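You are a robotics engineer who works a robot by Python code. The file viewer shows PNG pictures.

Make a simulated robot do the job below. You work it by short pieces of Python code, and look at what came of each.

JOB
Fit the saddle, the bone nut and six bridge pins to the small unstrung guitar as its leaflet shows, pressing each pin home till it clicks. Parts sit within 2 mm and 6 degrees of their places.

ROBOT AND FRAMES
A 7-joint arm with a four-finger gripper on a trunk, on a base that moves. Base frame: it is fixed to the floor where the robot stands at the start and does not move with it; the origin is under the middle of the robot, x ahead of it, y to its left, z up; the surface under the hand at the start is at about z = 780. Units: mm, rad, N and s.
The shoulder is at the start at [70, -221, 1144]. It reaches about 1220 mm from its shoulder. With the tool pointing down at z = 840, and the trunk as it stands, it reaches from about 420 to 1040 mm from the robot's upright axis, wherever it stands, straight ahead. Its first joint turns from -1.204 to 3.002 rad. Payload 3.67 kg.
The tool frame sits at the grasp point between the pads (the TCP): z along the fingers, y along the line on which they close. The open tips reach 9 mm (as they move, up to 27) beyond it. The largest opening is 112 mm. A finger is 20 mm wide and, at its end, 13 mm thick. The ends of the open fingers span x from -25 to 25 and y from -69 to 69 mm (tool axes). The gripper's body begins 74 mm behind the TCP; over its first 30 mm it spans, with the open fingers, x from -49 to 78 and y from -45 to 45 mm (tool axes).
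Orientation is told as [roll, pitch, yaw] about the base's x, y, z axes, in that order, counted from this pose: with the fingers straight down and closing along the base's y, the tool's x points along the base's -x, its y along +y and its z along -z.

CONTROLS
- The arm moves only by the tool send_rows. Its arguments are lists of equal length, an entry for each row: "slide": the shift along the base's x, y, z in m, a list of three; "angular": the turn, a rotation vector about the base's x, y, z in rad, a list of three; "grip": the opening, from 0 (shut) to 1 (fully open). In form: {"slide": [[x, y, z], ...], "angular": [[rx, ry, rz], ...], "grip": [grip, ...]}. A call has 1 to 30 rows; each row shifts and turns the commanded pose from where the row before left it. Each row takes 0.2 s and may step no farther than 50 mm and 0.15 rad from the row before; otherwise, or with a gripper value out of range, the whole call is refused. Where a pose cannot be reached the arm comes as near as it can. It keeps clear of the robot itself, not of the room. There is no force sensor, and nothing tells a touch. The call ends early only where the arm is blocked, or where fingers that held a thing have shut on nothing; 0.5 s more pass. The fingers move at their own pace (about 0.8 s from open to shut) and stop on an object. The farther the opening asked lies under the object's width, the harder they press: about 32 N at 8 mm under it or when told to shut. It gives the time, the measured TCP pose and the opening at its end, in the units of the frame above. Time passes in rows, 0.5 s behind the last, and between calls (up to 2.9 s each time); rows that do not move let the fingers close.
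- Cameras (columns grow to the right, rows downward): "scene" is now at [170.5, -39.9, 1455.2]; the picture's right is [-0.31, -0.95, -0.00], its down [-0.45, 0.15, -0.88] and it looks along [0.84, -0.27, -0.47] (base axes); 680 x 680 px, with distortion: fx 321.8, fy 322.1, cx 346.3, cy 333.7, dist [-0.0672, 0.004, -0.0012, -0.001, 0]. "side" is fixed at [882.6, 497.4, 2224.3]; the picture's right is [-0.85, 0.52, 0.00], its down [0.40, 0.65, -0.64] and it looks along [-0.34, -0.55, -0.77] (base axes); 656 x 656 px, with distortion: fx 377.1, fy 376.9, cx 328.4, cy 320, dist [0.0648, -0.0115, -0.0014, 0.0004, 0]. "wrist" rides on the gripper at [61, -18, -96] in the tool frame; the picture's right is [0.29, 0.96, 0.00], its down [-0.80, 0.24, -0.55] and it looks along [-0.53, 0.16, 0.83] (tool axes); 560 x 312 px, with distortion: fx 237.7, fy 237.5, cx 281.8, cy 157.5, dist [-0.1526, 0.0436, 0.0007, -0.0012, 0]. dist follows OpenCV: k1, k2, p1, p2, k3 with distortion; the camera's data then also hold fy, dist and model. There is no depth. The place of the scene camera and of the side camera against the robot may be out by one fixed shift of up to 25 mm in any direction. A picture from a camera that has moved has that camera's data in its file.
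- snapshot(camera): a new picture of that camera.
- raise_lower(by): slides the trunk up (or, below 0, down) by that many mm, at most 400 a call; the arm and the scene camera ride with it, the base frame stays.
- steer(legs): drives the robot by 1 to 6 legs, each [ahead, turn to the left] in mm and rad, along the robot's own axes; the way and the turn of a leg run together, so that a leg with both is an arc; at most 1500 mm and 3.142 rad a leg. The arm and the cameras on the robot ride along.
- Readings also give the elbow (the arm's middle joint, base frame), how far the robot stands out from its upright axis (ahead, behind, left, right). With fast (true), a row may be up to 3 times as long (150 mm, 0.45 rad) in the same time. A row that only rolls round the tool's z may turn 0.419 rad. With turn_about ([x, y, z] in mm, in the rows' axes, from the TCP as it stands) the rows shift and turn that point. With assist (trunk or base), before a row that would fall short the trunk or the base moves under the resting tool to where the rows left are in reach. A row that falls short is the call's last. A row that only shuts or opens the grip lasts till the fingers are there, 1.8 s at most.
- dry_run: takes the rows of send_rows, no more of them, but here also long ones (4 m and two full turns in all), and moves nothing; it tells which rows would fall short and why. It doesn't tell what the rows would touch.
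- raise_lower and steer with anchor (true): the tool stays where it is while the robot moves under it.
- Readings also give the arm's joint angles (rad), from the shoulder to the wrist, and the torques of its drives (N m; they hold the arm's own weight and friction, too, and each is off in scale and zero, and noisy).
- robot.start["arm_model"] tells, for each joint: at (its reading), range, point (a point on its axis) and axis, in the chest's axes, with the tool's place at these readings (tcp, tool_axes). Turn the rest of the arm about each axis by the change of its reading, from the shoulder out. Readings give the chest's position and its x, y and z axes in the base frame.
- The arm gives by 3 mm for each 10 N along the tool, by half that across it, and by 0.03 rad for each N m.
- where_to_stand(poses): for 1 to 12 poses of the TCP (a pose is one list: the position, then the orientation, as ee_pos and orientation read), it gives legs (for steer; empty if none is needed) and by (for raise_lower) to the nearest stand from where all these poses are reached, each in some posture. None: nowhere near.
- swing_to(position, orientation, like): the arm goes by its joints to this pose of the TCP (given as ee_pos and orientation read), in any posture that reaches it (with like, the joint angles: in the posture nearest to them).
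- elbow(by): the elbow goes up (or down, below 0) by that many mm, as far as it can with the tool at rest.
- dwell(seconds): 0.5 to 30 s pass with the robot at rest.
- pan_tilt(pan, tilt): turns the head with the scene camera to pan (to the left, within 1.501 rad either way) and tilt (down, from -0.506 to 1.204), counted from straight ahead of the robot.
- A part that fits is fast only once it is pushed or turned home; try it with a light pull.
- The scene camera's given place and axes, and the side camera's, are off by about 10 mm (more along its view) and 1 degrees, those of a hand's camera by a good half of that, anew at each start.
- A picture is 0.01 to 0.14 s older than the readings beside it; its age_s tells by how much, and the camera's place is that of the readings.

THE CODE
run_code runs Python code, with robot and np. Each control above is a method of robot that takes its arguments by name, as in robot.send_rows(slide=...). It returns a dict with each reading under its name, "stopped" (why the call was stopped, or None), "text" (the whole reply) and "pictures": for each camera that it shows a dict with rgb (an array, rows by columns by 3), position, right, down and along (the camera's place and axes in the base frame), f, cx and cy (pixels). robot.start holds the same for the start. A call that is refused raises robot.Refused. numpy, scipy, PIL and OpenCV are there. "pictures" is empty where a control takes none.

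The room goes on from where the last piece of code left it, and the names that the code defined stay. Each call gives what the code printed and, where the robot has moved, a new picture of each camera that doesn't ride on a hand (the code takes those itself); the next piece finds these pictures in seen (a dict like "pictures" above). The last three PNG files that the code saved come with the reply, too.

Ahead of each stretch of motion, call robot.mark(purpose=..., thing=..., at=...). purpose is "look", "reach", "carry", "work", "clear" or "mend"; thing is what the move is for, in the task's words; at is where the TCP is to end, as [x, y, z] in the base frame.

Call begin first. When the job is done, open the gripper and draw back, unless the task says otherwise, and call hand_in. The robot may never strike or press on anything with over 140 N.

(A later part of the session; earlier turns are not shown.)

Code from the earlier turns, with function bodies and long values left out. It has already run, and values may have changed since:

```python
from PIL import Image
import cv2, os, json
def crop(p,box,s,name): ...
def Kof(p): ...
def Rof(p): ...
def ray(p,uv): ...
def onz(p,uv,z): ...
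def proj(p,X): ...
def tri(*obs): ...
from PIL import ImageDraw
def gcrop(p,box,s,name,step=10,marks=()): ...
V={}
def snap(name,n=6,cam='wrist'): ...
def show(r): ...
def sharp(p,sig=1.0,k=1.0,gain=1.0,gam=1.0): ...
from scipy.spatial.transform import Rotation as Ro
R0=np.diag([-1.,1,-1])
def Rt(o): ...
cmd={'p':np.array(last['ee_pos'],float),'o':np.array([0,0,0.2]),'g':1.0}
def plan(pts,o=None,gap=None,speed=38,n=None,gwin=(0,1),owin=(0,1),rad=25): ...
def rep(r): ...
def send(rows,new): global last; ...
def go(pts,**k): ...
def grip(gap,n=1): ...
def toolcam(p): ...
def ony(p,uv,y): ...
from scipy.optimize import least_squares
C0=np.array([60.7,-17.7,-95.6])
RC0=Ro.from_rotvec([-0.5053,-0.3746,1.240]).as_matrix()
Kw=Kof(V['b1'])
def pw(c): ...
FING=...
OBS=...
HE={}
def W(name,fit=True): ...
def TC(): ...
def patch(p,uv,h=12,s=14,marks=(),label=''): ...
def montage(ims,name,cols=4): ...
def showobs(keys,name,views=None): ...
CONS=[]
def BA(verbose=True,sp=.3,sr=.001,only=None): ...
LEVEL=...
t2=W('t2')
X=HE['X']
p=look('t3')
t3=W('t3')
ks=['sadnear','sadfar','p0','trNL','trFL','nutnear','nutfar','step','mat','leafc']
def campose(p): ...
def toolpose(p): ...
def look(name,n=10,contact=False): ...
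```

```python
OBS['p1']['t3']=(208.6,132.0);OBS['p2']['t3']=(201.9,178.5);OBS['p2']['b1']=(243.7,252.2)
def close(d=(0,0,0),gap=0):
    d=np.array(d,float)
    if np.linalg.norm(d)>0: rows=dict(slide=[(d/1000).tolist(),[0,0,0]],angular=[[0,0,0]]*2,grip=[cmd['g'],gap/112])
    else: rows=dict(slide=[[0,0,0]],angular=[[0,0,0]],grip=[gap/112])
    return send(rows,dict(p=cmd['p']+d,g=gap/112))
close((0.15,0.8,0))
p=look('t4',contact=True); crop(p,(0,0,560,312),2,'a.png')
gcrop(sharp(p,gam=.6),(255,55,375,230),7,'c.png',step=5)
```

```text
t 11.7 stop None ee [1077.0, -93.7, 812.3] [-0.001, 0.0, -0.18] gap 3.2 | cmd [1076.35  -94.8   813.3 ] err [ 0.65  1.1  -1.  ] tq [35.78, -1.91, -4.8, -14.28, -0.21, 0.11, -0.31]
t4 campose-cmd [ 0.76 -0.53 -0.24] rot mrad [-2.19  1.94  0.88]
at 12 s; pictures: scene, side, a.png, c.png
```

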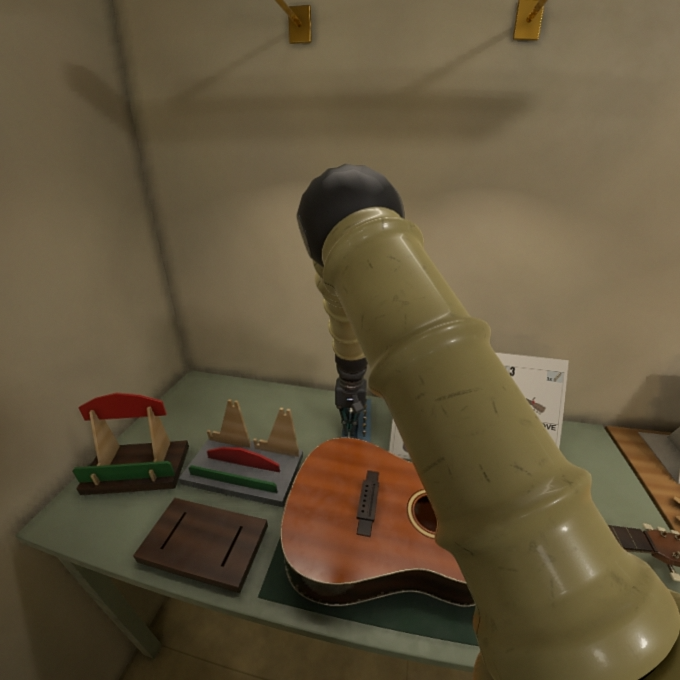

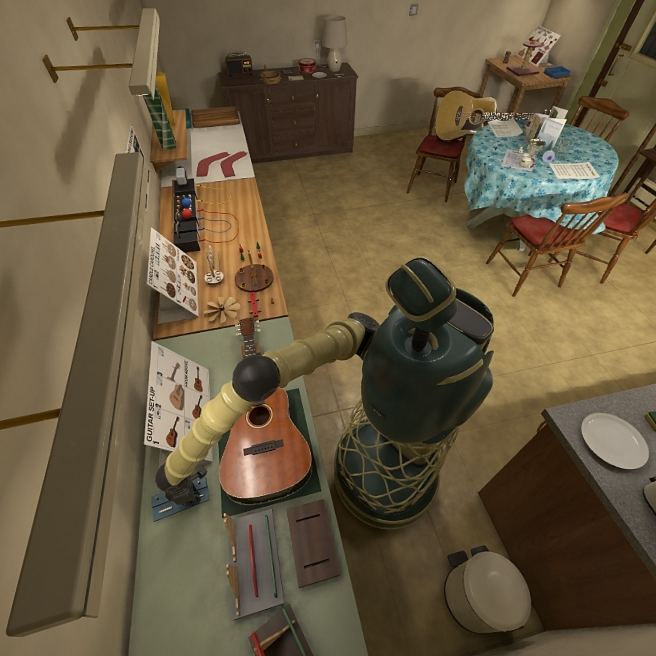

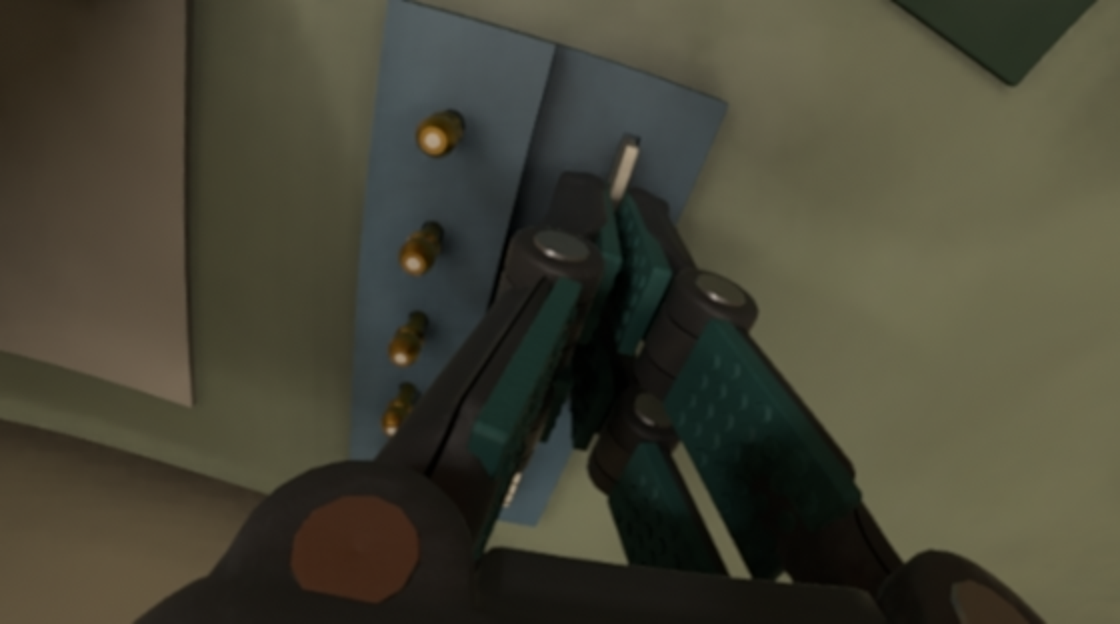

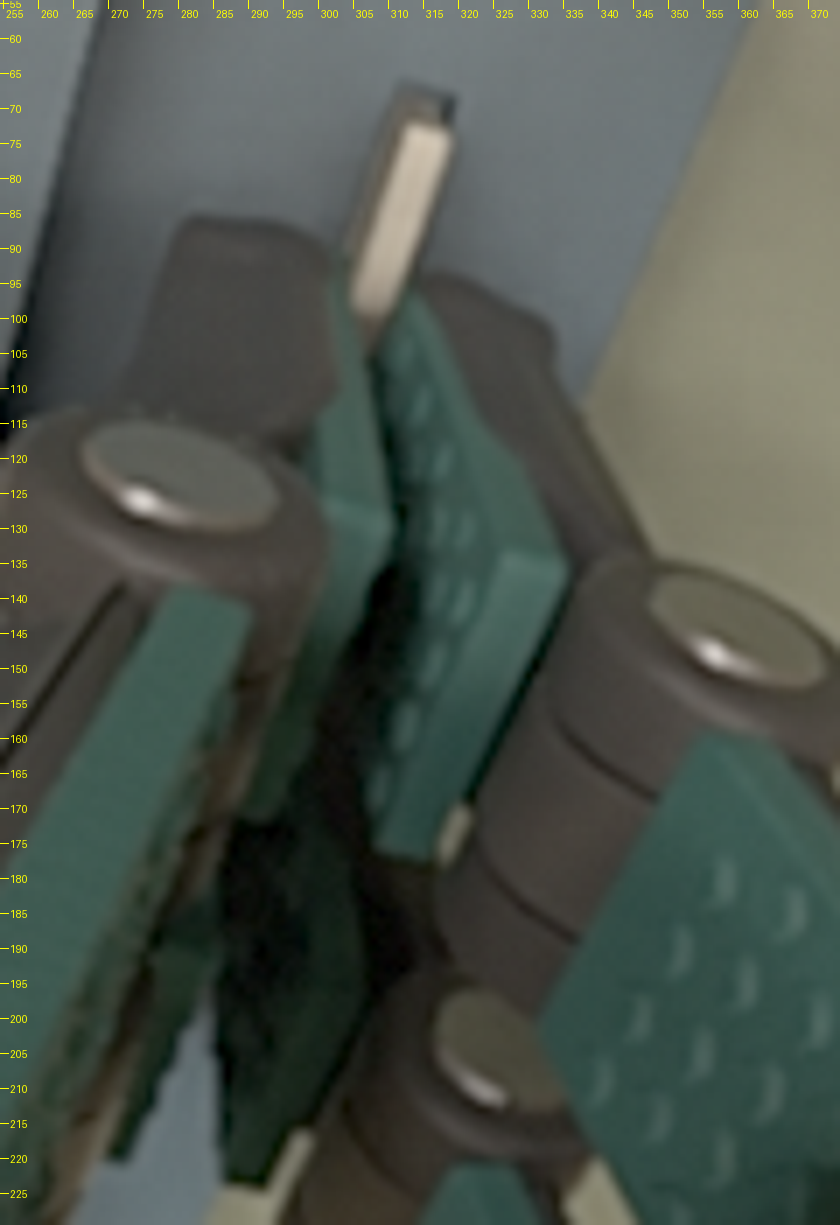

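```python
def frame(o,yaw): return np.array(o,float),np.array([np.cos(yaw),np.sin(yaw),0]),np.array([-np.sin(yaw),np.cos(yaw),0])
def ortho(p,F,ur,vr,res=.1,z=None):
    o,eu,ev=F;o=o.copy()
    if z is not None:o[2]=z
    us=np.arange(ur[0],ur[1],res);vs=np.arange(vr[1],vr[0],-res)
    U,Vv=np.meshgrid(us,vs);Xw=o+U[...,None]*eu+Vv[...,None]*ev
    c=(Xw.reshape(-1,3)-p['position'])@Rof(p)
    uv=(pw(c) if p['f']==Kw[0,0] else proj(p,Xw.reshape(-1,3))).reshape(*U.shape,2).astype(np.float32)
    return cv2.remap(p['f32'].astype(np.float32),uv[...,0],uv[...,1],cv2.INTER_CUBIC),us,vs
def oimg(p,F,ur,vr,res=.1,z=None,hi=130,marks=(),lines=(),label=''):
    f,us,vs=ortho(p,F,ur,vr,res,z);im=Image.fromarray((255*np.clip(f/hi,0,1)**.8).astype(np.uint8));d=ImageDraw.Draw(im)
    px=lambda u,v:((u-ur[0])/res,(vr[1]-v)/res)
    for u in range(int(ur[0]),int(ur[1])):
        x=px(u,0)[0];d.line([(x,0),(x,8 if u%5==0 else 3)],fill='yellow')
        if u%5==0:d.text((x-5,9),str(u),fill='yellow')
    for v in range(int(vr[0]),int(vr[1])):
        y=px(0,v)[1];d.line([(0,y),(8 if v%5==0 else 3,y)],fill='yellow')
        if v%5==0:d.text((10,y-5),str(v),fill='yellow')
    for m in marks:
        x,y=px(*m);d.line([(x-5,y),(x+5,y)],fill='red');d.line([(x,y-5),(x,y+5)],fill='red')
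    for l in lines:d.line([px(*q) for q in l],fill='cyan')
    d.text((40,im.height-14),label,fill='cyan');return im
def addview(name,keys,ref,h=6,zs=None):
    # track known points from a reference view by local warping + correlation
    q=W(name);r=W(ref);out={}
    for k in keys:
        if ref not in OBS[k]: continue
        X0=onz(r,OBS[k][ref][:2],HE['X'][k][2]);F=frame(X0,0)
        a=ortho(r,F,(-h/2,h/2+.01),(-h/2-.01,h/2),.05)[0].mean(2);b=ortho(q,F,(-h/2-3,h/2+3.01),(-h/2-3.01,h/2+3),.05)[0].mean(2)
        m=cv2.matchTemplate(b,a,cv2.TM_CCOEFF_NORMED);_,mx,_,l=cv2.minMaxLoc(m)
        d=np.array([l[0]*.05-3,3-l[1]*.05,0]);uv=proj(q,X0+d)[0]
        ok=mx>.9 and 3<uv[0]<556 and 3<uv[1]<308
        print(' ',k,round(mx,2),d[:2],uv,'' if ok else 'skip')
        if ok:OBS[k][name]=tuple(uv)
addview('t4',['p0','p1','p2','trNL','trFL','step','mat','leafc'],'t3')
OBS['p3']={'t4':(195.3,214.5),'b1':(242.2,261.4)};LEVEL[2].append('p3')
OBS['h2']={'b1':(265.2,57.5)};LEVEL[4].append('h2')
BA(False,sp=.5,sr=.0015,only=['sad','p','h'])
X=HE['X'];t4=W('t4');print(t4['tp'],'saddle in tool',t4['tR'].T@(X['sadnear']-t4['tp']),t4['tR'].T@(X['sadfar']-t4['tp']))
d=X['h2']-X['h0'];print(np.arctan2(d[1],d[0]),np.linalg.norm(d)/2); d=X['h0']+1.25*d-X['d3'];print(np.arctan2(d[1],d[0])-np.pi/2)
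FG=frame(X['h0'],-0.305)
montage([oimg(W('b1'),FG,(-20,90),(-25,15))],'a.png',1)
montage([patch(V['t4'],(313,78),16,14),patch(V['t4'],(195.3,214.5),16,14,[(195.3,214.5)])],'b.png')
```

```text
p0 1.0 [-0.35  1.2 ] [216.05  69.81] 
  p1 0.99 [-0.45  1.2 ] [206.14 131.85] 
  p2 1.0 [-0.55  1.2 ] [199.66 178.71] 
  trNL 1.0 [-0.3   1.05] [364.01  51.37] 
  trFL 1.0 [-0.45  1.  ] [267.31 263.08] 
  step 0.99 [-0.3   1.05] [277.54  22.33] 
  mat 1.0 [-0.35  0.8 ] [506.02  43.15] 
  leafc 0.99 [-0.7   1.15] [ 95.41 203.78] 
cost 30.1 C [ 57.3  -23.35 -93.43] [0.31 0.27 0.64] rot mrad [1.38 4.68 3.71] [1.94 1.91 1.23] a,b,d [24.85  5.17  0.51] ztip {112: 8.98, 44.3: 26.41, 26.4: 26.95}
h0 [769.95 -81.3  875.52] [0.51 0.52 1.36]
h1 [780.89 -84.75 875.52] [0.52 0.5  1.37]
sadfar [1112.24 -101.74  793.57] [0.99 0.35 1.38]
sadnear [1041.28  -88.68  793.58] [0.46 0.36 1.38]
p0 [1039.94 -131.07  813.38] [0.42 0.33 1.02]
p1 [1067.63 -136.23  813.37] [0.54 0.36 1.02]
p2 [1094.87 -141.39  813.37] [0.73 0.4  1.02]
p3 [1121.85 -146.56  813.37] [0.94 0.46 1.03]
h2 [791.86 -88.26 875.52] [0.54 0.5  1.37]
[1077.26  -95.37  812.77] saddle in tool [36.57  0.15 19.23] [-35.58   0.04  19.16]
-0.3075363389833916 11.497665309171792
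-0.3061522528816094
at 12 s; pictures: a.png, b.png
```

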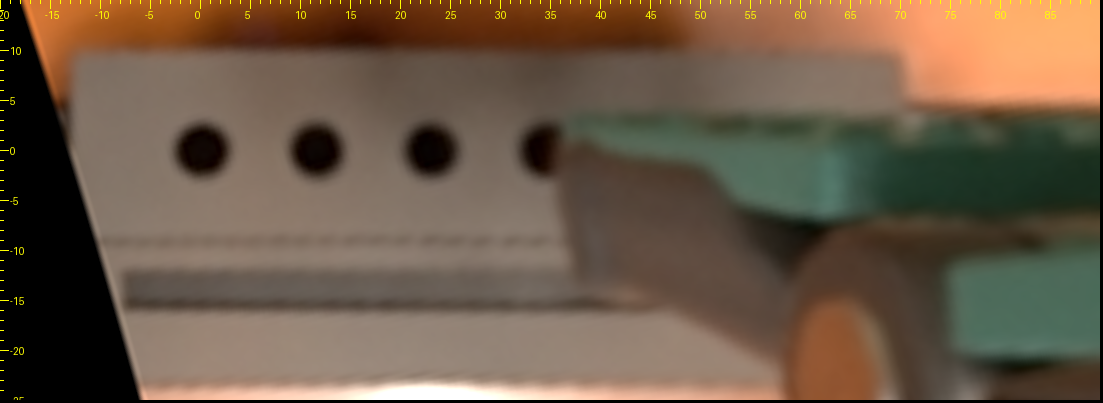

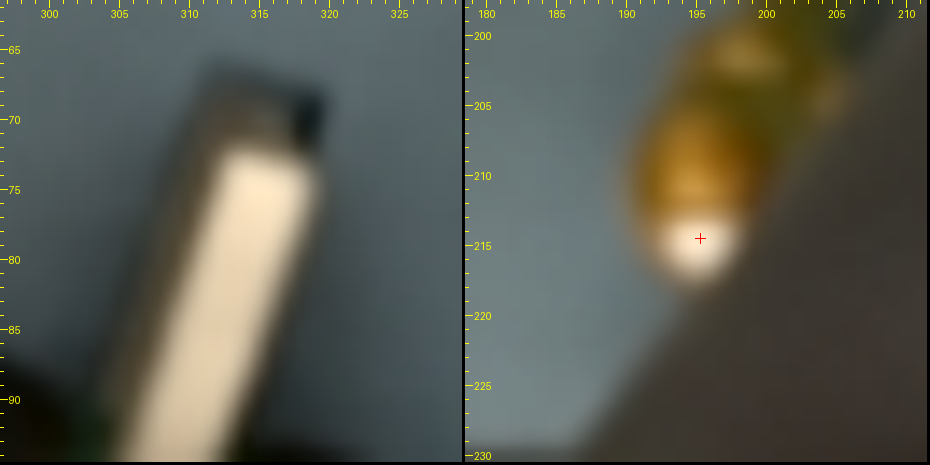

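```python
YG=-0.306
def G(u,v,z): 
    o,eu,ev=frame(HE['X']['h0'],YG);q=o+u*eu+v*ev;q[2]=z;return q
def Ginv(q):
    o,eu,ev=frame(HE['X']['h0'],YG);return np.array([(q-o)@eu,(q-o)@ev,q[2]-o[2]])
tgt=G(29.25,-14.1,916);print(tgt)
robot.mark(purpose='carry',thing='saddle',at=G(29.25,-14.1,903).tolist())
c=cmd['p']
go([c+[0,0,45],[1050,-96,940],tgt+[35,0,24],tgt],o=[0,0,YG],owin=(.2,.85),speed=36,rad=40)
p=look('b2'); crop(p,(0,0,560,312),2,'a.png')
gcrop(sharp(p,gam=.6),(270,30,380,140),9,'c.png',step=5)
montage([oimg(W('b2'),frame(X['h0'],YG),(-45,60),(-30,20))],'b.png',1)
```

```text
[ 793.59 -103.56  916.  ]
t 14.8 stop None ee [795.8, -104.3, 915.9] [0.002, -0.002, -0.308] gap 3.2 | cmd [ 793.59 -103.56  916.  ] err [ 2.21 -0.74 -0.1 ] tq [23.22, 3.24, -3.71, -9.25, -0.26, 0.02, -0.35]
b2 campose-cmd [ 1.26 -0.36 -1.67] rot mrad [-0.63 -0.39 -0.78]
at 15 s; pictures: scene, side, a.png, c.png, b.png
```

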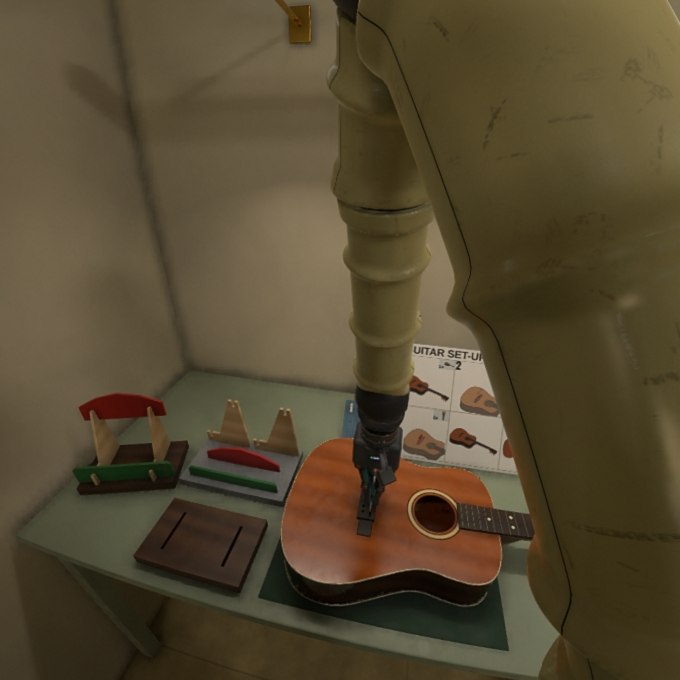

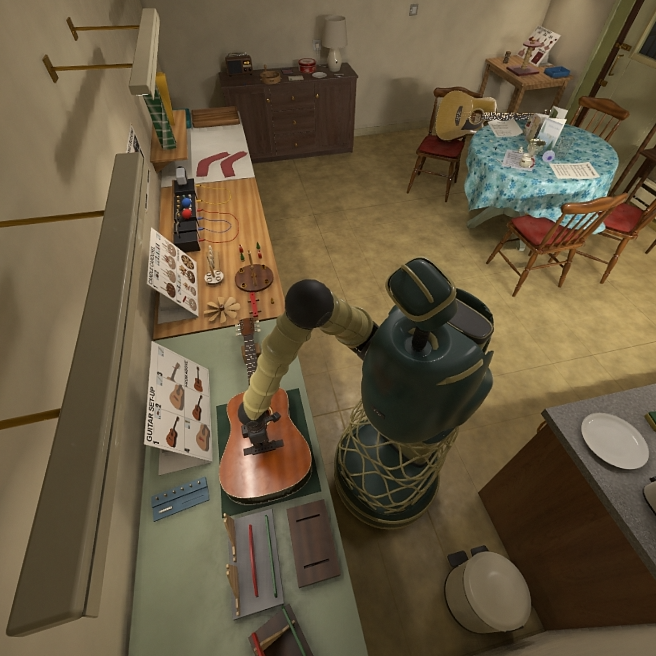

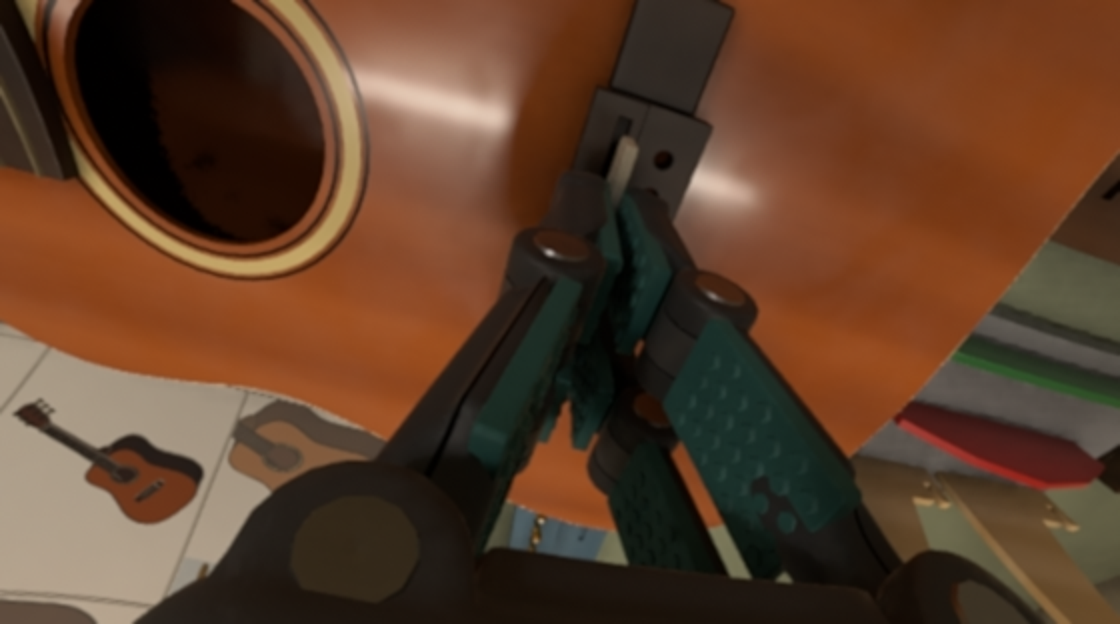

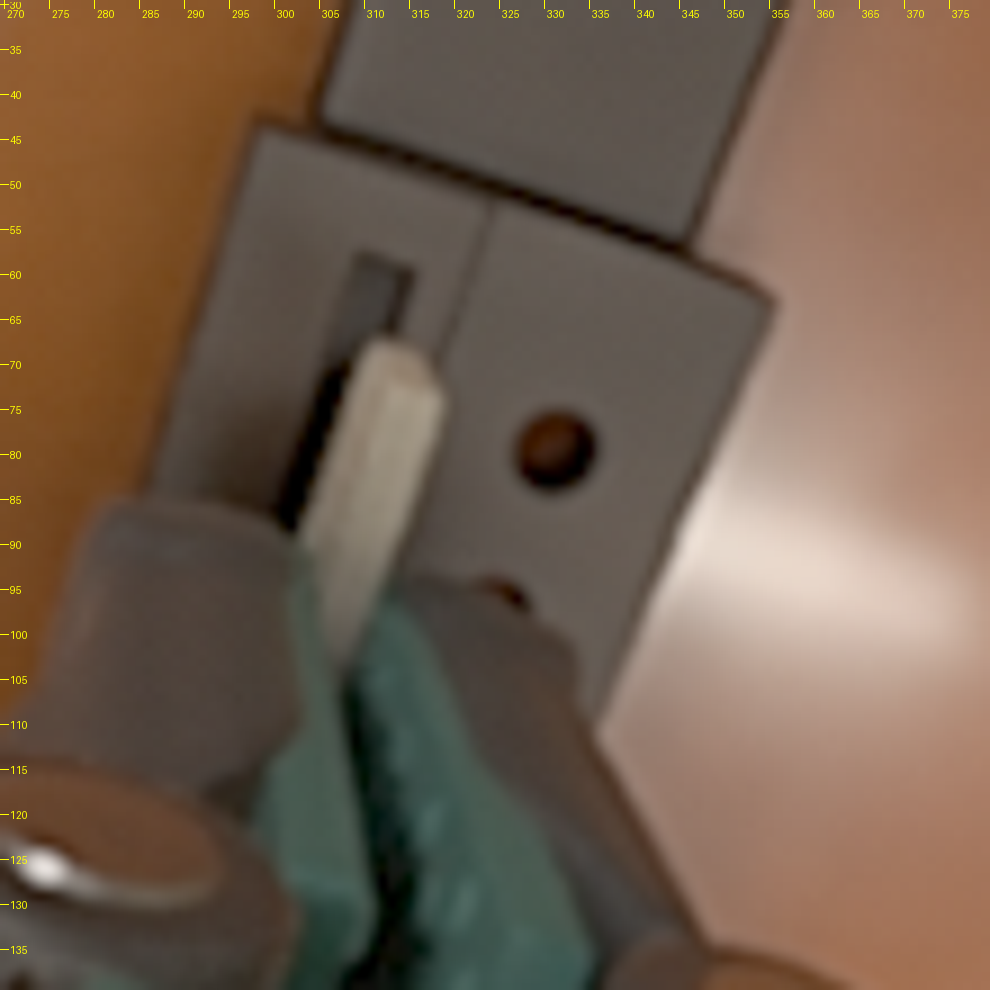

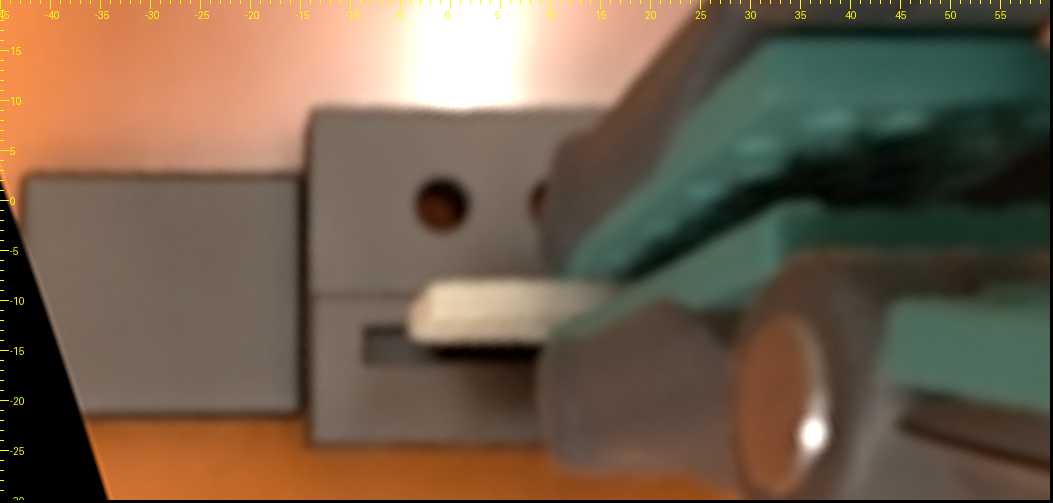

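```python
def holefit(name,X0,r0=2.65,arc=None,show=False):
    q=W(name);c=np.array(X0,float)
    g=q['f32'].mean(2).astype(np.float32)
    for it in range(3):
        th=np.linspace(0,2*np.pi,48,endpoint=False) if arc is None else np.linspace(arc[0],arc[1],32)+YG
        rs=np.arange(r0-1.6,r0+1.6,.05)
        Xw=c+np.stack([np.outer(np.cos(th),rs),np.outer(np.sin(th),rs),np.zeros((len(th),len(rs)))],-1)
        uv=proj(q,Xw.reshape(-1,3)).reshape(len(th),-1,2).astype(np.float32)
        I=cv2.remap(q['f32'][...,2].astype(np.float32),uv[...,0],uv[...,1],cv2.INTER_CUBIC)
        dI=np.gradient(cv2.GaussianBlur(I,(0,0),3,sigmaY=.01),axis=1);wt=np.clip(dI-.5*dI.max(1,keepdims=True),0,None)+1e-9;rr=(wt*rs).sum(1)/wt.sum(1)
        A=np.c_[np.cos(th),np.sin(th),np.ones(len(th))];s=least_squares(lambda x:A@x-rr,[0,0,r0],loss='soft_l1',f_scale=.05).x
        c[:2]+=s[:2]
    return c,s[2],tuple(proj(q,c)[0])
def edge(q,F,axis,pos,span,w=1.2,z=None,sign=0,ch=None):
    ur,vr=((pos-w,pos+w),span) if axis=='u' else (span,(pos-w,pos+w))
    f,us,vs=ortho(q,F,ur,vr,.05,z);g=f.mean(2) if ch is None else f[...,ch]
    pr,xs=(g.mean(0),us) if axis=='u' else (g.mean(1),vs)
    d=np.gradient(cv2.GaussianBlur(pr[None],(0,0),2)[0],xs);d=np.abs(d) if sign==0 else d*sign
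    i=d.argmax();wt=np.clip(d-.6*d[i],0,None)*(np.abs(xs-xs[i])<.7);return round(float((wt*xs).sum()/wt.sum()),2)
for k in('h0','h1','h2'):
    c,r,uv=holefit('b1',X[k]);print(k,r,uv);OBS[k]['b1']=(*uv,.15)
c,r,uv=holefit('b2',G(-.9,-.4,X['h0'][2]));print(r,uv);OBS['h0']['b2']=(*uv,.15)
FG=frame(X['h0'],YG);z0=X['h0'][2]
for v,(du,dv) in (('b1',(0,0)),('b2',(-.9,-.4))):
    q=W(v)
    e=dict(sl_end=edge(q,FG,'u',-7.75+du,(-15+dv,-13+dv),sign=-1),sl_hi=edge(q,FG,'v',-12+dv,(-7+du,-4+du),sign=1),sl_lo=edge(q,FG,'v',-16+dv,(-7+du,-4+du),sign=-1),br_end=edge(q,FG,'u',-13+du,(4+dv,8+dv),sign=1,ch=2),br_hi=edge(q,FG,'v',10+dv,(-12+du,-9+du),ch=2))
    print(v,e)
    OBS.setdefault('slot',{})[v]=(*proj(q,G(e['sl_end'],(e['sl_hi']+e['sl_lo'])/2,z0))[0],.2)
q=W('b1');print([(edge(q,FG,'v',-12,(u,u+6),sign=1),edge(q,FG,'v',-16,(u,u+6),sign=-1)) for u in(-6,6,18,28)])
LEVEL[4].append('slot')
addview('b2',['lT1','lT2'],'b1',h=14)
OBS['p1']['b2']=(267.2,271.5,2)
showobs(['lT1','lT2','p1'],'a.png',views=('b1','b2'))
def tview(name):
    q=TC();q['f32']=V[name]['f32'];return q
FT=(np.zeros(3),np.array([-1.,0,0]),np.array([0,1.,0]))
montage([oimg(tview(n),FT,(-45,-15),(-10,10),.05,z=19.2,hi=200,label=n) for n in('t4','b2')],'b.png')
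```

```text
h0 2.6339525176836496 (np.float64(274.9613484770778), np.float64(21.926782094900005))
h1 2.616103405559123 (np.float64(269.9366630335356), np.float64(40.247136274440706))
h2 2.6083198596378216 (np.float64(265.19771393835003), np.float64(57.640184392482325))
2.700244187995675 (np.float64(331.23190857991534), np.float64(79.74634127842828))
b1 {'sl_end': -7.91, 'sl_hi': -11.88, 'sl_lo': -16.03, 'br_end': -12.96, 'br_hi': 9.91}
b2 {'sl_end': -8.89, 'sl_hi': -12.42, 'sl_lo': -16.65, 'br_end': -13.66, 'br_hi': 9.48}
[(-11.88, -16.04), (-11.83, -16.1), (-11.82, -16.12), (-11.69, -16.16)]
  lT1 0.55 [ 0.6 -1.2] [123.32 196.45] skip
  lT2 0.36 [-0.55 -1.6 ] [ 25.06 171.98] skip
at 15 s; pictures: a.png, b.png
```

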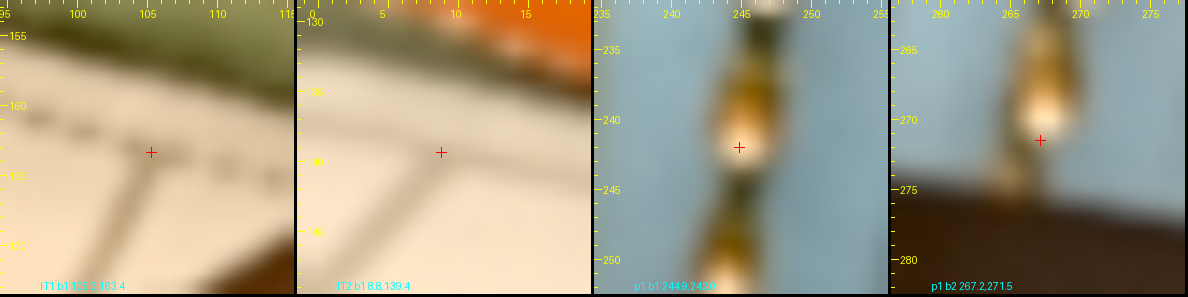

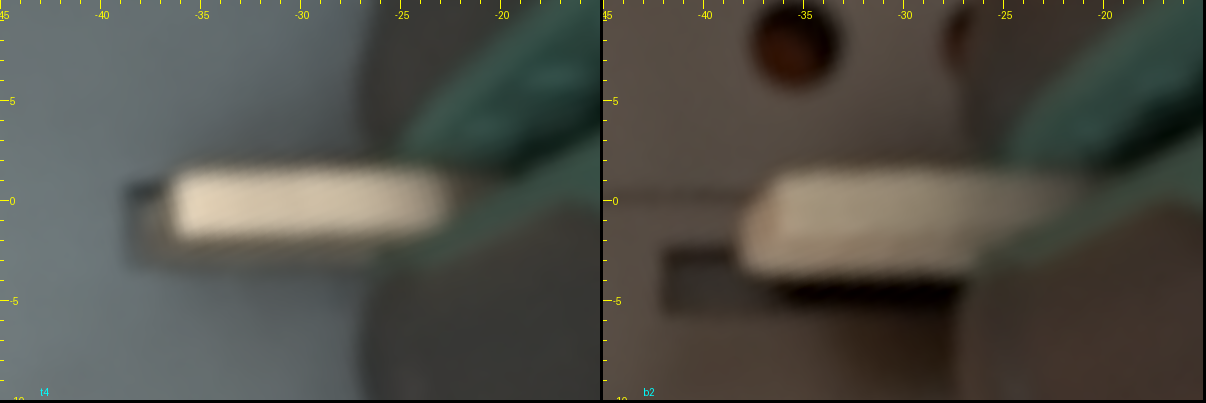

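```python
OBS['p1']['b2']=(267.4,270.0)
OBS['brNT']['b1']=(*proj(W('b1'),G(-12.96,9.91,z0))[0],.25);OBS['brNT']['b2']=(*proj(W('b2'),G(-13.9,9.48,z0))[0],.4)
OBS['lT1']['b2']=(123.0,195.6,1);OBS['lT2']['b2']=(24.5,173,1)
del OBS['lT1']['b2'],OBS['lT2']['b2']
OBS['lsh']={'b1':(42.8,200.2,.4),'b2':(60.3,236.8,.4)};OBS['lsh2']={'b1':(119.8,194.2,.4),'b2':(140.7,229.3,.4)}
showobs(['lsh','lsh2'],'a.png')
BA(False,sp=.5,sr=.0015,only=['sad','slot','h','br'])
X=HE['X'];q=W('b2')
def intool(q,x): return q['tR'].T@(x-q['tp'])
def eul(q): return Ro.from_matrix(q['tR']@R0).as_euler('xyz')
print(q['tp'],q['tp']-cmd['p'],eul(q)*1e3,'slot end in tool',intool(q,X['slot']),Ginv(X['slot']))
d=X['h2']-X['h0'];print(np.arctan2(d[1],d[0]),np.linalg.norm(d)/2)
FG=frame(X['h0'],YG)
print([edge(q,FG,'v',-9,(u,u+4),w=.8,sign=1) for u in(-12,-8)],[edge(q,FG,'v',-24,(u,u+4),ch=2) for u in(-12,-8,-4,0)],[edge(q,FG,'v',-21,(u,u+4),ch=2,sign=1) for u in(-34,-28,-22,-19)],[edge(q,FG,'v',10,(u,u+4),ch=0) for u in(-12,-8,8,12)])
q1=W('b1');print([edge(q1,FG,'v',10,(u,u+4),ch=2) for u in(-12,0,12,24,36)],[edge(q1,FG,'v',-24,(u,u+4),ch=0) for u in(-4,8,20,32,44,52)])
```

```text
cost 34.2 C [ 57.32 -23.37 -93.44] [0.31 0.26 0.63] rot mrad [1.36 4.54 3.45] [1.85 1.86 1.19] a,b,d [24.86  5.17  0.52] ztip {112: 8.98, 44.3: 26.42, 26.4: 26.97}
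h0 [769.67 -81.36 875.23] [0.46 0.39 1.25]
h1 [780.65 -84.83 875.23] [0.48 0.38 1.25]
sadfar [1112.27 -101.75  793.43] [0.97 0.35 1.35]
sadnear [1041.24  -88.69  793.43] [0.46 0.35 1.35]
brNT [760.12 -67.93 875.22] [0.47 0.46 1.25]
h2 [791.6  -88.3  875.23] [0.51 0.36 1.25]
slot [757.73 -92.32 875.22] [0.46 0.38 1.25]
[ 795.33 -103.83  915.37] [ 1.74 -0.28 -0.63] [   1.68   -1.24 -306.46] slot end in tool [39.37 -0.43 40.1 ] [ -8.08 -14.04  -0.01]
-0.30658033595498085 11.501272548689037
[-8.59, -8.57] [-23.64, -23.67, -23.65, -23.75] [-20.68, -20.61, -20.6, -20.61] [9.96, 9.92, 9.93, 9.95]
[9.97, 10.09, 10.12, 10.05, 9.95] [-24.0, -23.87, -23.68, -23.84, -23.95, -24.04]
at 15 s; pictures: a.png
```

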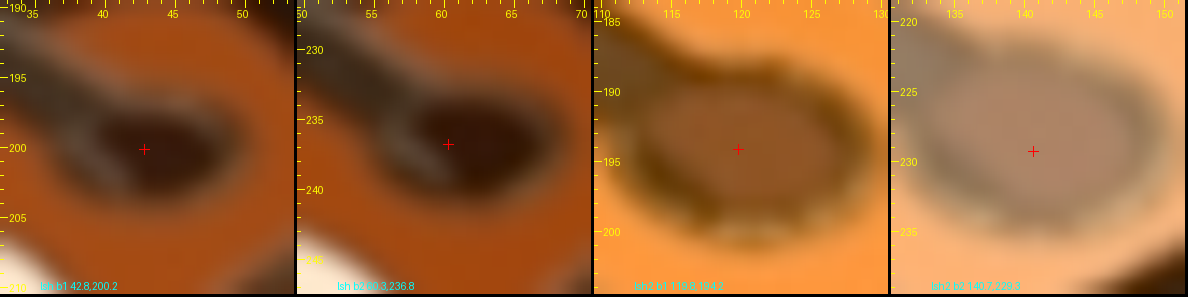

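```python
OBS['lsh']['b2']=(61.3,236.9,.4);OBS['lsh2']['b2']=(140.8,228.5,.4)
EU,EV=frame([0,0,0],YG)[1:];EZ=np.array([0,0,1.])
def rel(du,dv,dz,**k): return go([cmd['p']+du*EU+dv*EV+dz*EZ],**k)
rel(-2.3,-.35,-6.3,n=3)
p=look('b3')
def locate(name,ref,keys,h=6,sp=.7,sr=.002,quiet=False):
    # pose of one view from known points, tracked from a reference view
    q=W(name,fit=False);r=W(ref);Xs=[];uvs=[]
    for k in keys:
        X0=HE['X'][k] if isinstance(k,str) else np.array(k);F=frame(X0,0);dist=np.linalg.norm(X0-q['position']);s=dist/130;hh=h*s;m_=3*s;rs=.06*s
        a=ortho(r,F,(-hh/2,hh/2),(-hh/2,hh/2),rs)[0];b=ortho(q,F,(-hh/2-m_,hh/2+m_),(-hh/2-m_,hh/2+m_),rs)[0]
        m=cv2.matchTemplate(b,a,cv2.TM_CCOEFF_NORMED);_,mx,_,l=cv2.minMaxLoc(m)
        d=np.array([l[0]*rs-m_,m_-l[1]*rs,0]);uv=proj(q,X0+d)[0];ok=mx>.85 and 6<uv[0]<553 and 6<uv[1]<305
        if not quiet: print('  ',k,round(mx,2),d[:2],uv,'' if ok else 'skip')
        if ok:Xs.append(X0);uvs.append(uv)
    return pnp(name,Xs,uvs,sp,sr)
def pnp(name,Xs,uvs,sp=.7,sr=.002,su=.2):
    t,R=toolpose(V[name]);Xs=np.array(Xs);uvs=np.array(uvs)
    def cam(x): Rr=Ro.from_rotvec(x[3:]).as_matrix()@R;return t+x[:3]+Rr@HE['C'],Rr@HE['RC']
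    def f(x): c,Rc=cam(x);return np.r_[((pw((Xs-c)@Rc)-uvs)/su).ravel(),x[:3]/sp,x[3:]/sr]
    s=least_squares(f,np.zeros(6),x_scale=[1,1,1,.003,.003,.003],loss='soft_l1');HE['cam'][name]=cam(s.x);q=W(name)
    print(name,'tcp',q['tp'],'-cmd',q['tp']-V[name]['cmd'],'eul-cmd',(eul(q)-V[name]['cmdo'])*1e3,'res px',np.round(np.abs(s.fun[:-6]*su).reshape(-1,2).max(1),2));return q
z0=X['h0'][2]
BK=['h0',G(-13,10,z0),G(-13,-24,z0),G(-13,-9,z0),'lsh','lsh2']
q=locate('b3','b2',BK,h=8)
print('slot end in tool',intool(q,X['slot']))
gcrop(sharp(p,gam=.6),(270,30,380,140),9,'c.png',step=5)
montage([oimg(q,FG,(-20,20),(-26,12),.05)],'b.png',1)
```

```text
t 16.0 stop None ee [793.1, -104.1, 909.4] [0.002, 0.0, -0.308] gap 3.2 | cmd [ 791.29 -103.2   909.7 ] err [ 1.81 -0.9  -0.3 ] tq [23.08, 3.23, -3.7, -9.7, -0.22, 0.06, -0.44]
b3 campose-cmd [0.81 0.19 0.59] rot mrad [ 1.43  0.06 -0.64]
   h0 0.99 [0.5  0.13] [332.03  89.07] 
   [760.29 -67.91 875.23] 1.0 [0.32 0.13] [358.01  72.03] 
   [ 750.04 -100.33  875.23] 0.97 [0.6  0.18] [298.27  52.56] 
   [754.56 -86.03 875.23] 0.98 [0.49 0.12] [325.4   61.16] 
   lsh 0.99 [ 0.72 -0.18] [ 58.58 242.61] 
   lsh2 0.25 [-4.88 -2.83] [135.8  232.11] skip
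b3 tcp [ 791.68 -103.6   909.82] -cmd [ 0.39 -0.4   0.12] eul-cmd [ 1.53  0.54 -0.88] res px [0.04 0.31 0.22 0.04 0.02]
slot end in tool [35.75  0.45 34.61]
at 16 s; pictures: scene, side, c.png, b.png
```

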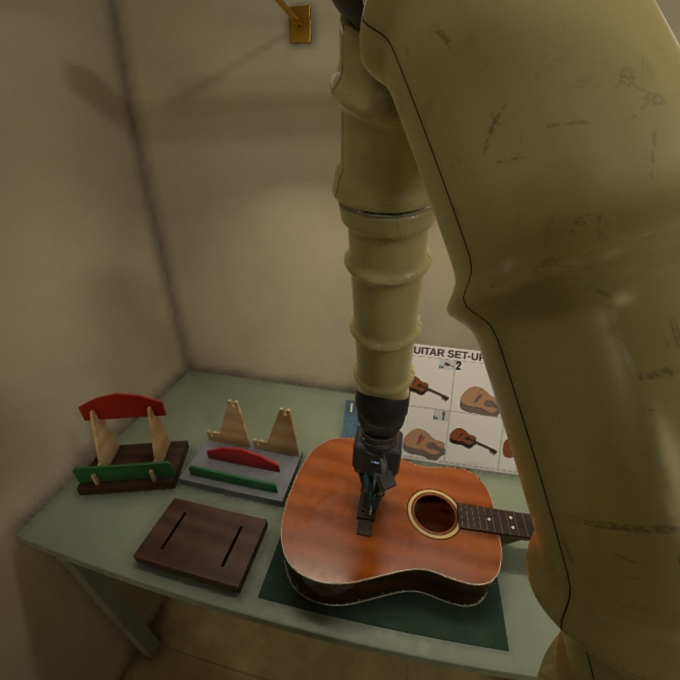

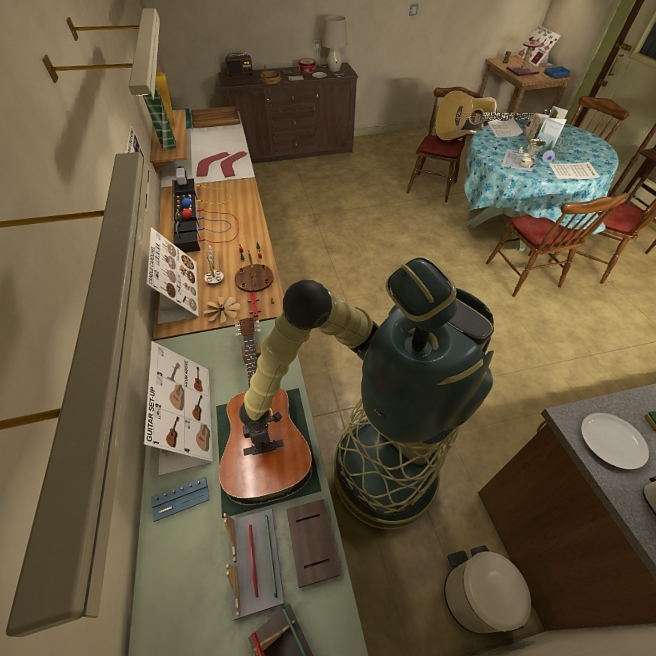

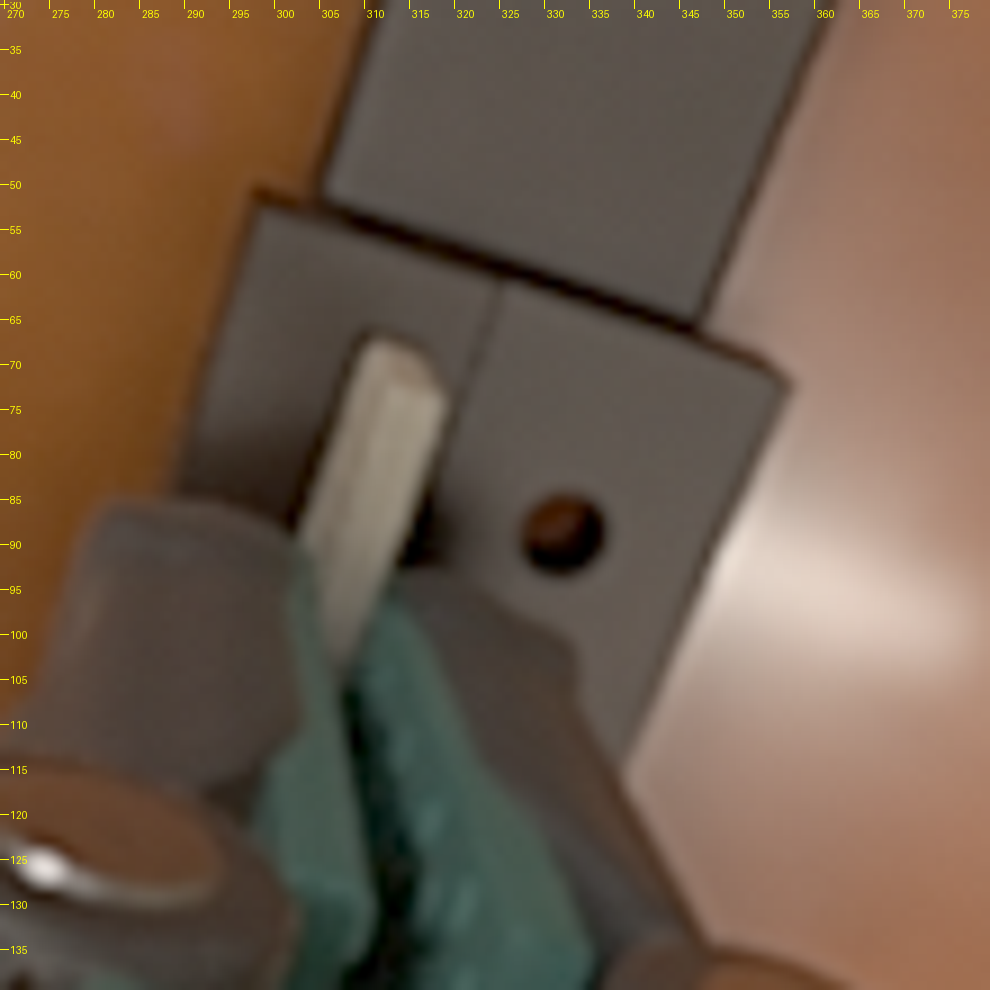

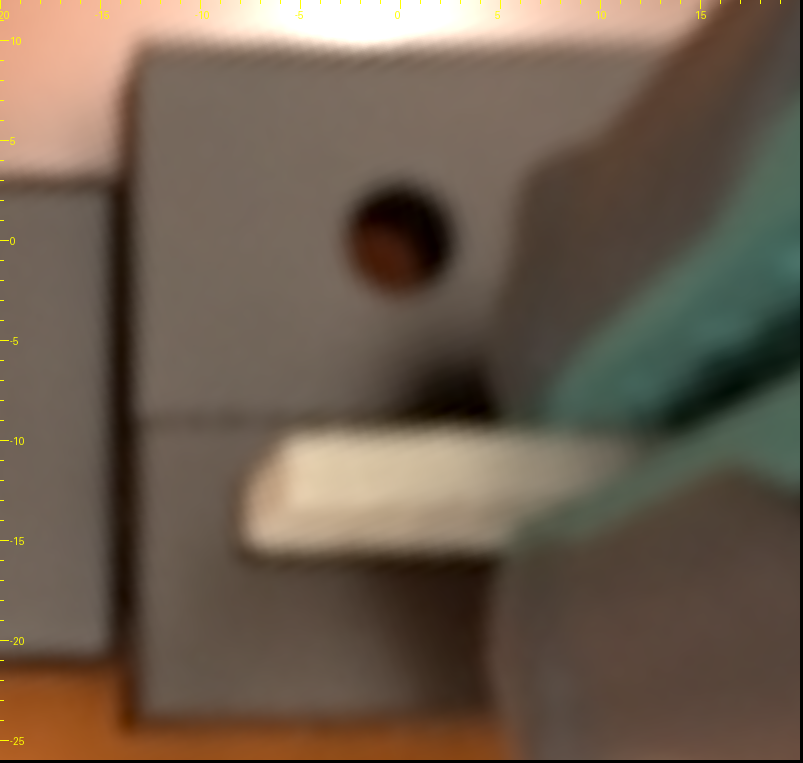

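```python
def steps(ds,gap=None,ang=None):
    ds=[d[0]*EU+d[1]*EV+d[2]*EZ for d in ds];n=len(ds)
    gs=[cmd['g']]*n if gap is None else [g/112 for g in np.broadcast_to(gap,n)]
    o=cmd['o'].copy();A=[[0,0,0]]*n
    if ang is not None: A=[list(map(float,ang))]+A[1:];o=Ro.from_matrix(Ro.from_rotvec(ang).as_matrix()@Rt(o)@R0).as_euler('xyz')
    return send(dict(slide=[(d/1000).tolist() for d in ds],angular=A,grip=[float(g) for g in gs]),dict(p=cmd['p']+np.sum(ds,0),g=gs[-1],o=o))
steps([(1.15,.5,-.5),(0,0,-1),(0,0,-1.7),(0,0,-2.3)])
p=look('b4',contact=True)
BK=['h0',G(-13,10,z0),G(-13,-24,z0),G(-13,-9,z0),'lsh']
q=locate('b4','b2',BK,h=8)
print('slot end in tool',intool(q,X['slot']))
gcrop(sharp(p,gam=.6),(270,30,380,140),9,'c.png',step=5)
montage([oimg(q,FG,(-20,20),(-26,12),.05)],'b.png',1)
```

```text
t 17.2 stop None ee [793.2, -103.9, 905.3] [0.002, -0.002, -0.308] gap 3.2 | cmd [ 792.54 -103.07  904.2 ] err [ 0.66 -0.83  1.1 ] tq [23.68, 1.58, -3.19, -8.36, -0.14, 0.01, -0.36]
b4 campose-cmd [ 0.54 -1.54  0.78] rot mrad [0.88 0.33 0.27]
   h0 0.99 [ 0.3  -0.61] [333.99  89.53] 
   [760.29 -67.91 875.23] 1.0 [ 0.12 -0.49] [361.19  71.91] 
   [ 750.04 -100.33  875.23] 0.99 [ 0.23 -0.58] [299.03  51.25] 
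   [754.56 -86.03 875.23] 0.99 [ 0.18 -0.65] [327.17  60.34] 
   lsh 0.99 [ 0.72 -1.61] [ 54.75 245.21] 
b4 tcp [ 793.01 -103.62  904.82] -cmd [ 0.47 -0.55  0.62] eul-cmd [ 1.81 -0.45 -0.53] res px [0.12 0.18 0.1  0.13 0.03]
slot end in tool [37.06  0.08 29.59]
at 17 s; pictures: scene, side, c.png, b.png
```

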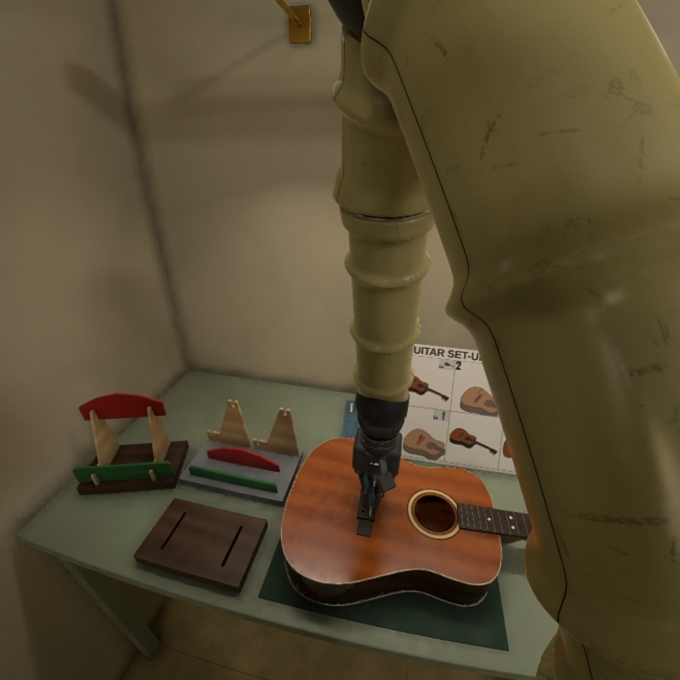

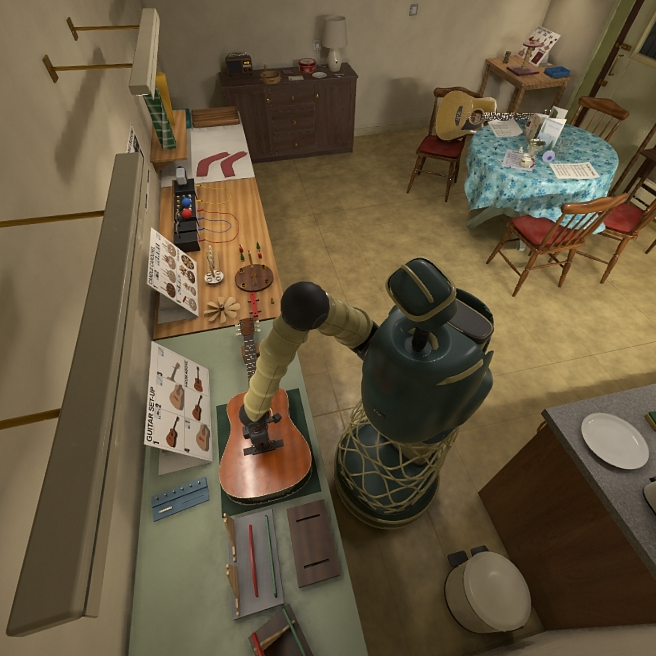

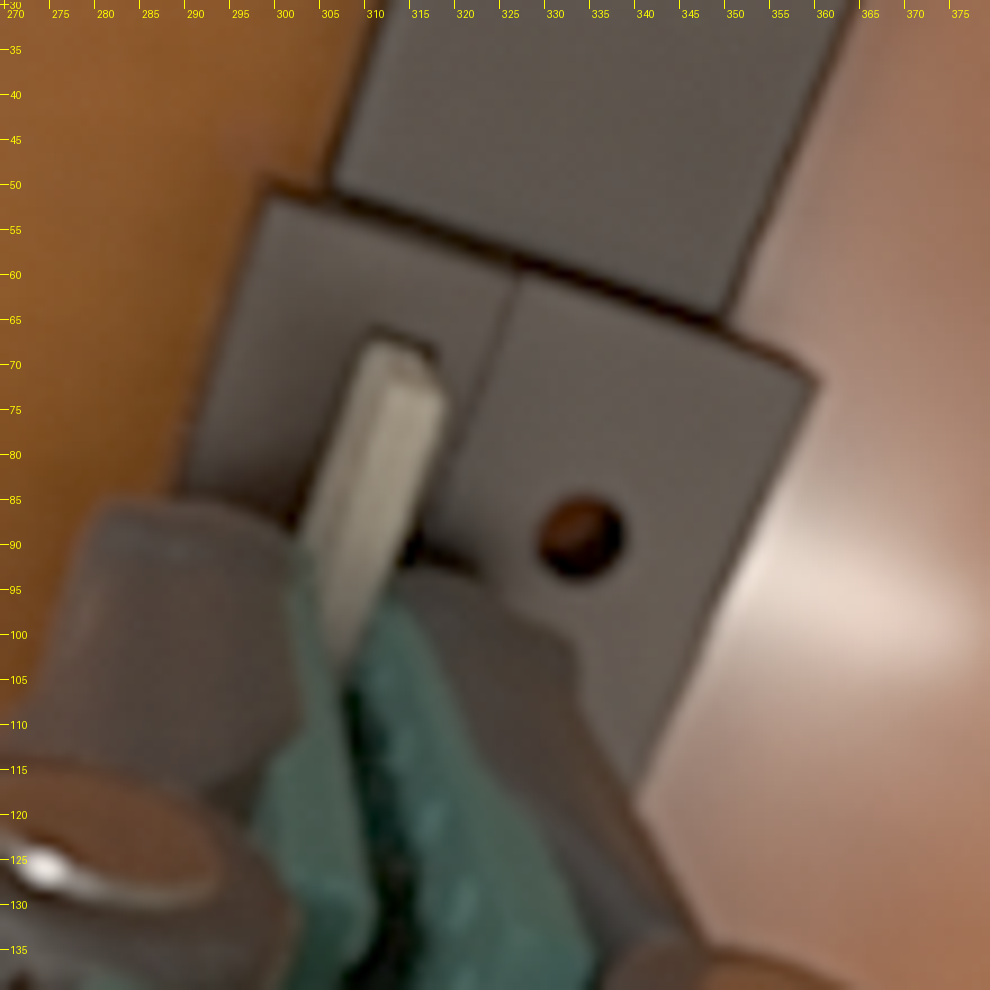

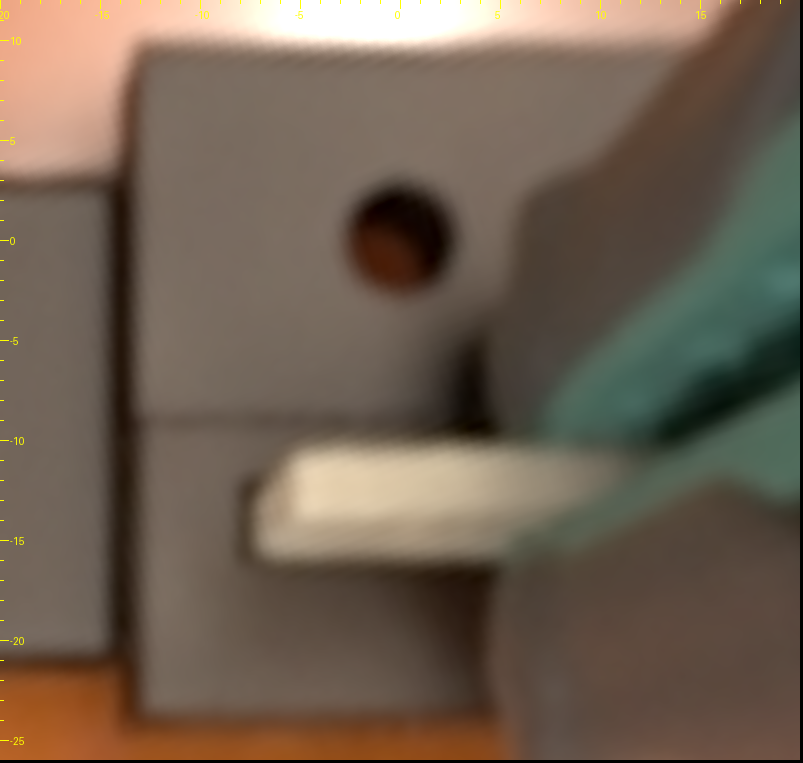

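```python
robot.mark(purpose='work',thing='saddle',at=(cmd['p']-[0,0,5.5]).tolist())
steps([(0,0.1,-1.5),(0,0,-2),(0,0,-2)])
p=look('b5',contact=True)
q=locate('b5','b2',BK,h=8,sp=1.5)
print('slot end in tool',intool(q,X['slot']))
gcrop(sharp(p,gam=.6),(270,30,380,140),9,'c.png',step=5)
montage([oimg(q,FG,(-20,20),(-26,12),.05)],'b.png',1)
```

```text
t 18.0 stop None ee [794.1, -103.8, 900.8] [0.004, 0.0, -0.305] gap 3.2 | cmd [ 792.57 -102.97  898.7 ] err [ 1.53 -0.83  2.1 ] tq [20.95, 1.68, -3.49, -7.35, -0.18, 0.39, -0.34]
b5 campose-cmd [1.28 0.2  2.55] rot mrad [ 2.67  0.66 -0.23]
   h0 0.98 [0.77 0.18] [335.15  91.3 ] 
   [760.29 -67.91 875.23] 1.0 [0.66 0.06] [362.73  73.35] 
   [ 750.04 -100.33  875.23] 0.97 [0.89 0.33] [299.47  52.27] 
   [754.56 -86.03 875.23] 0.99 [0.8  0.17] [328.28  61.59] 
   lsh 0.99 [-0.71  2.68] [ 52.51 247.44] 
b5 tcp [ 792.96 -103.66  902.  ] -cmd [ 0.4  -0.69  3.3 ] eul-cmd [2.75 0.25 0.07] res px [0.14 0.22 0.09 0.06 0.03]
slot end in tool [37.01  0.14 26.78]
at 18 s; pictures: scene, side, c.png, b.png
```

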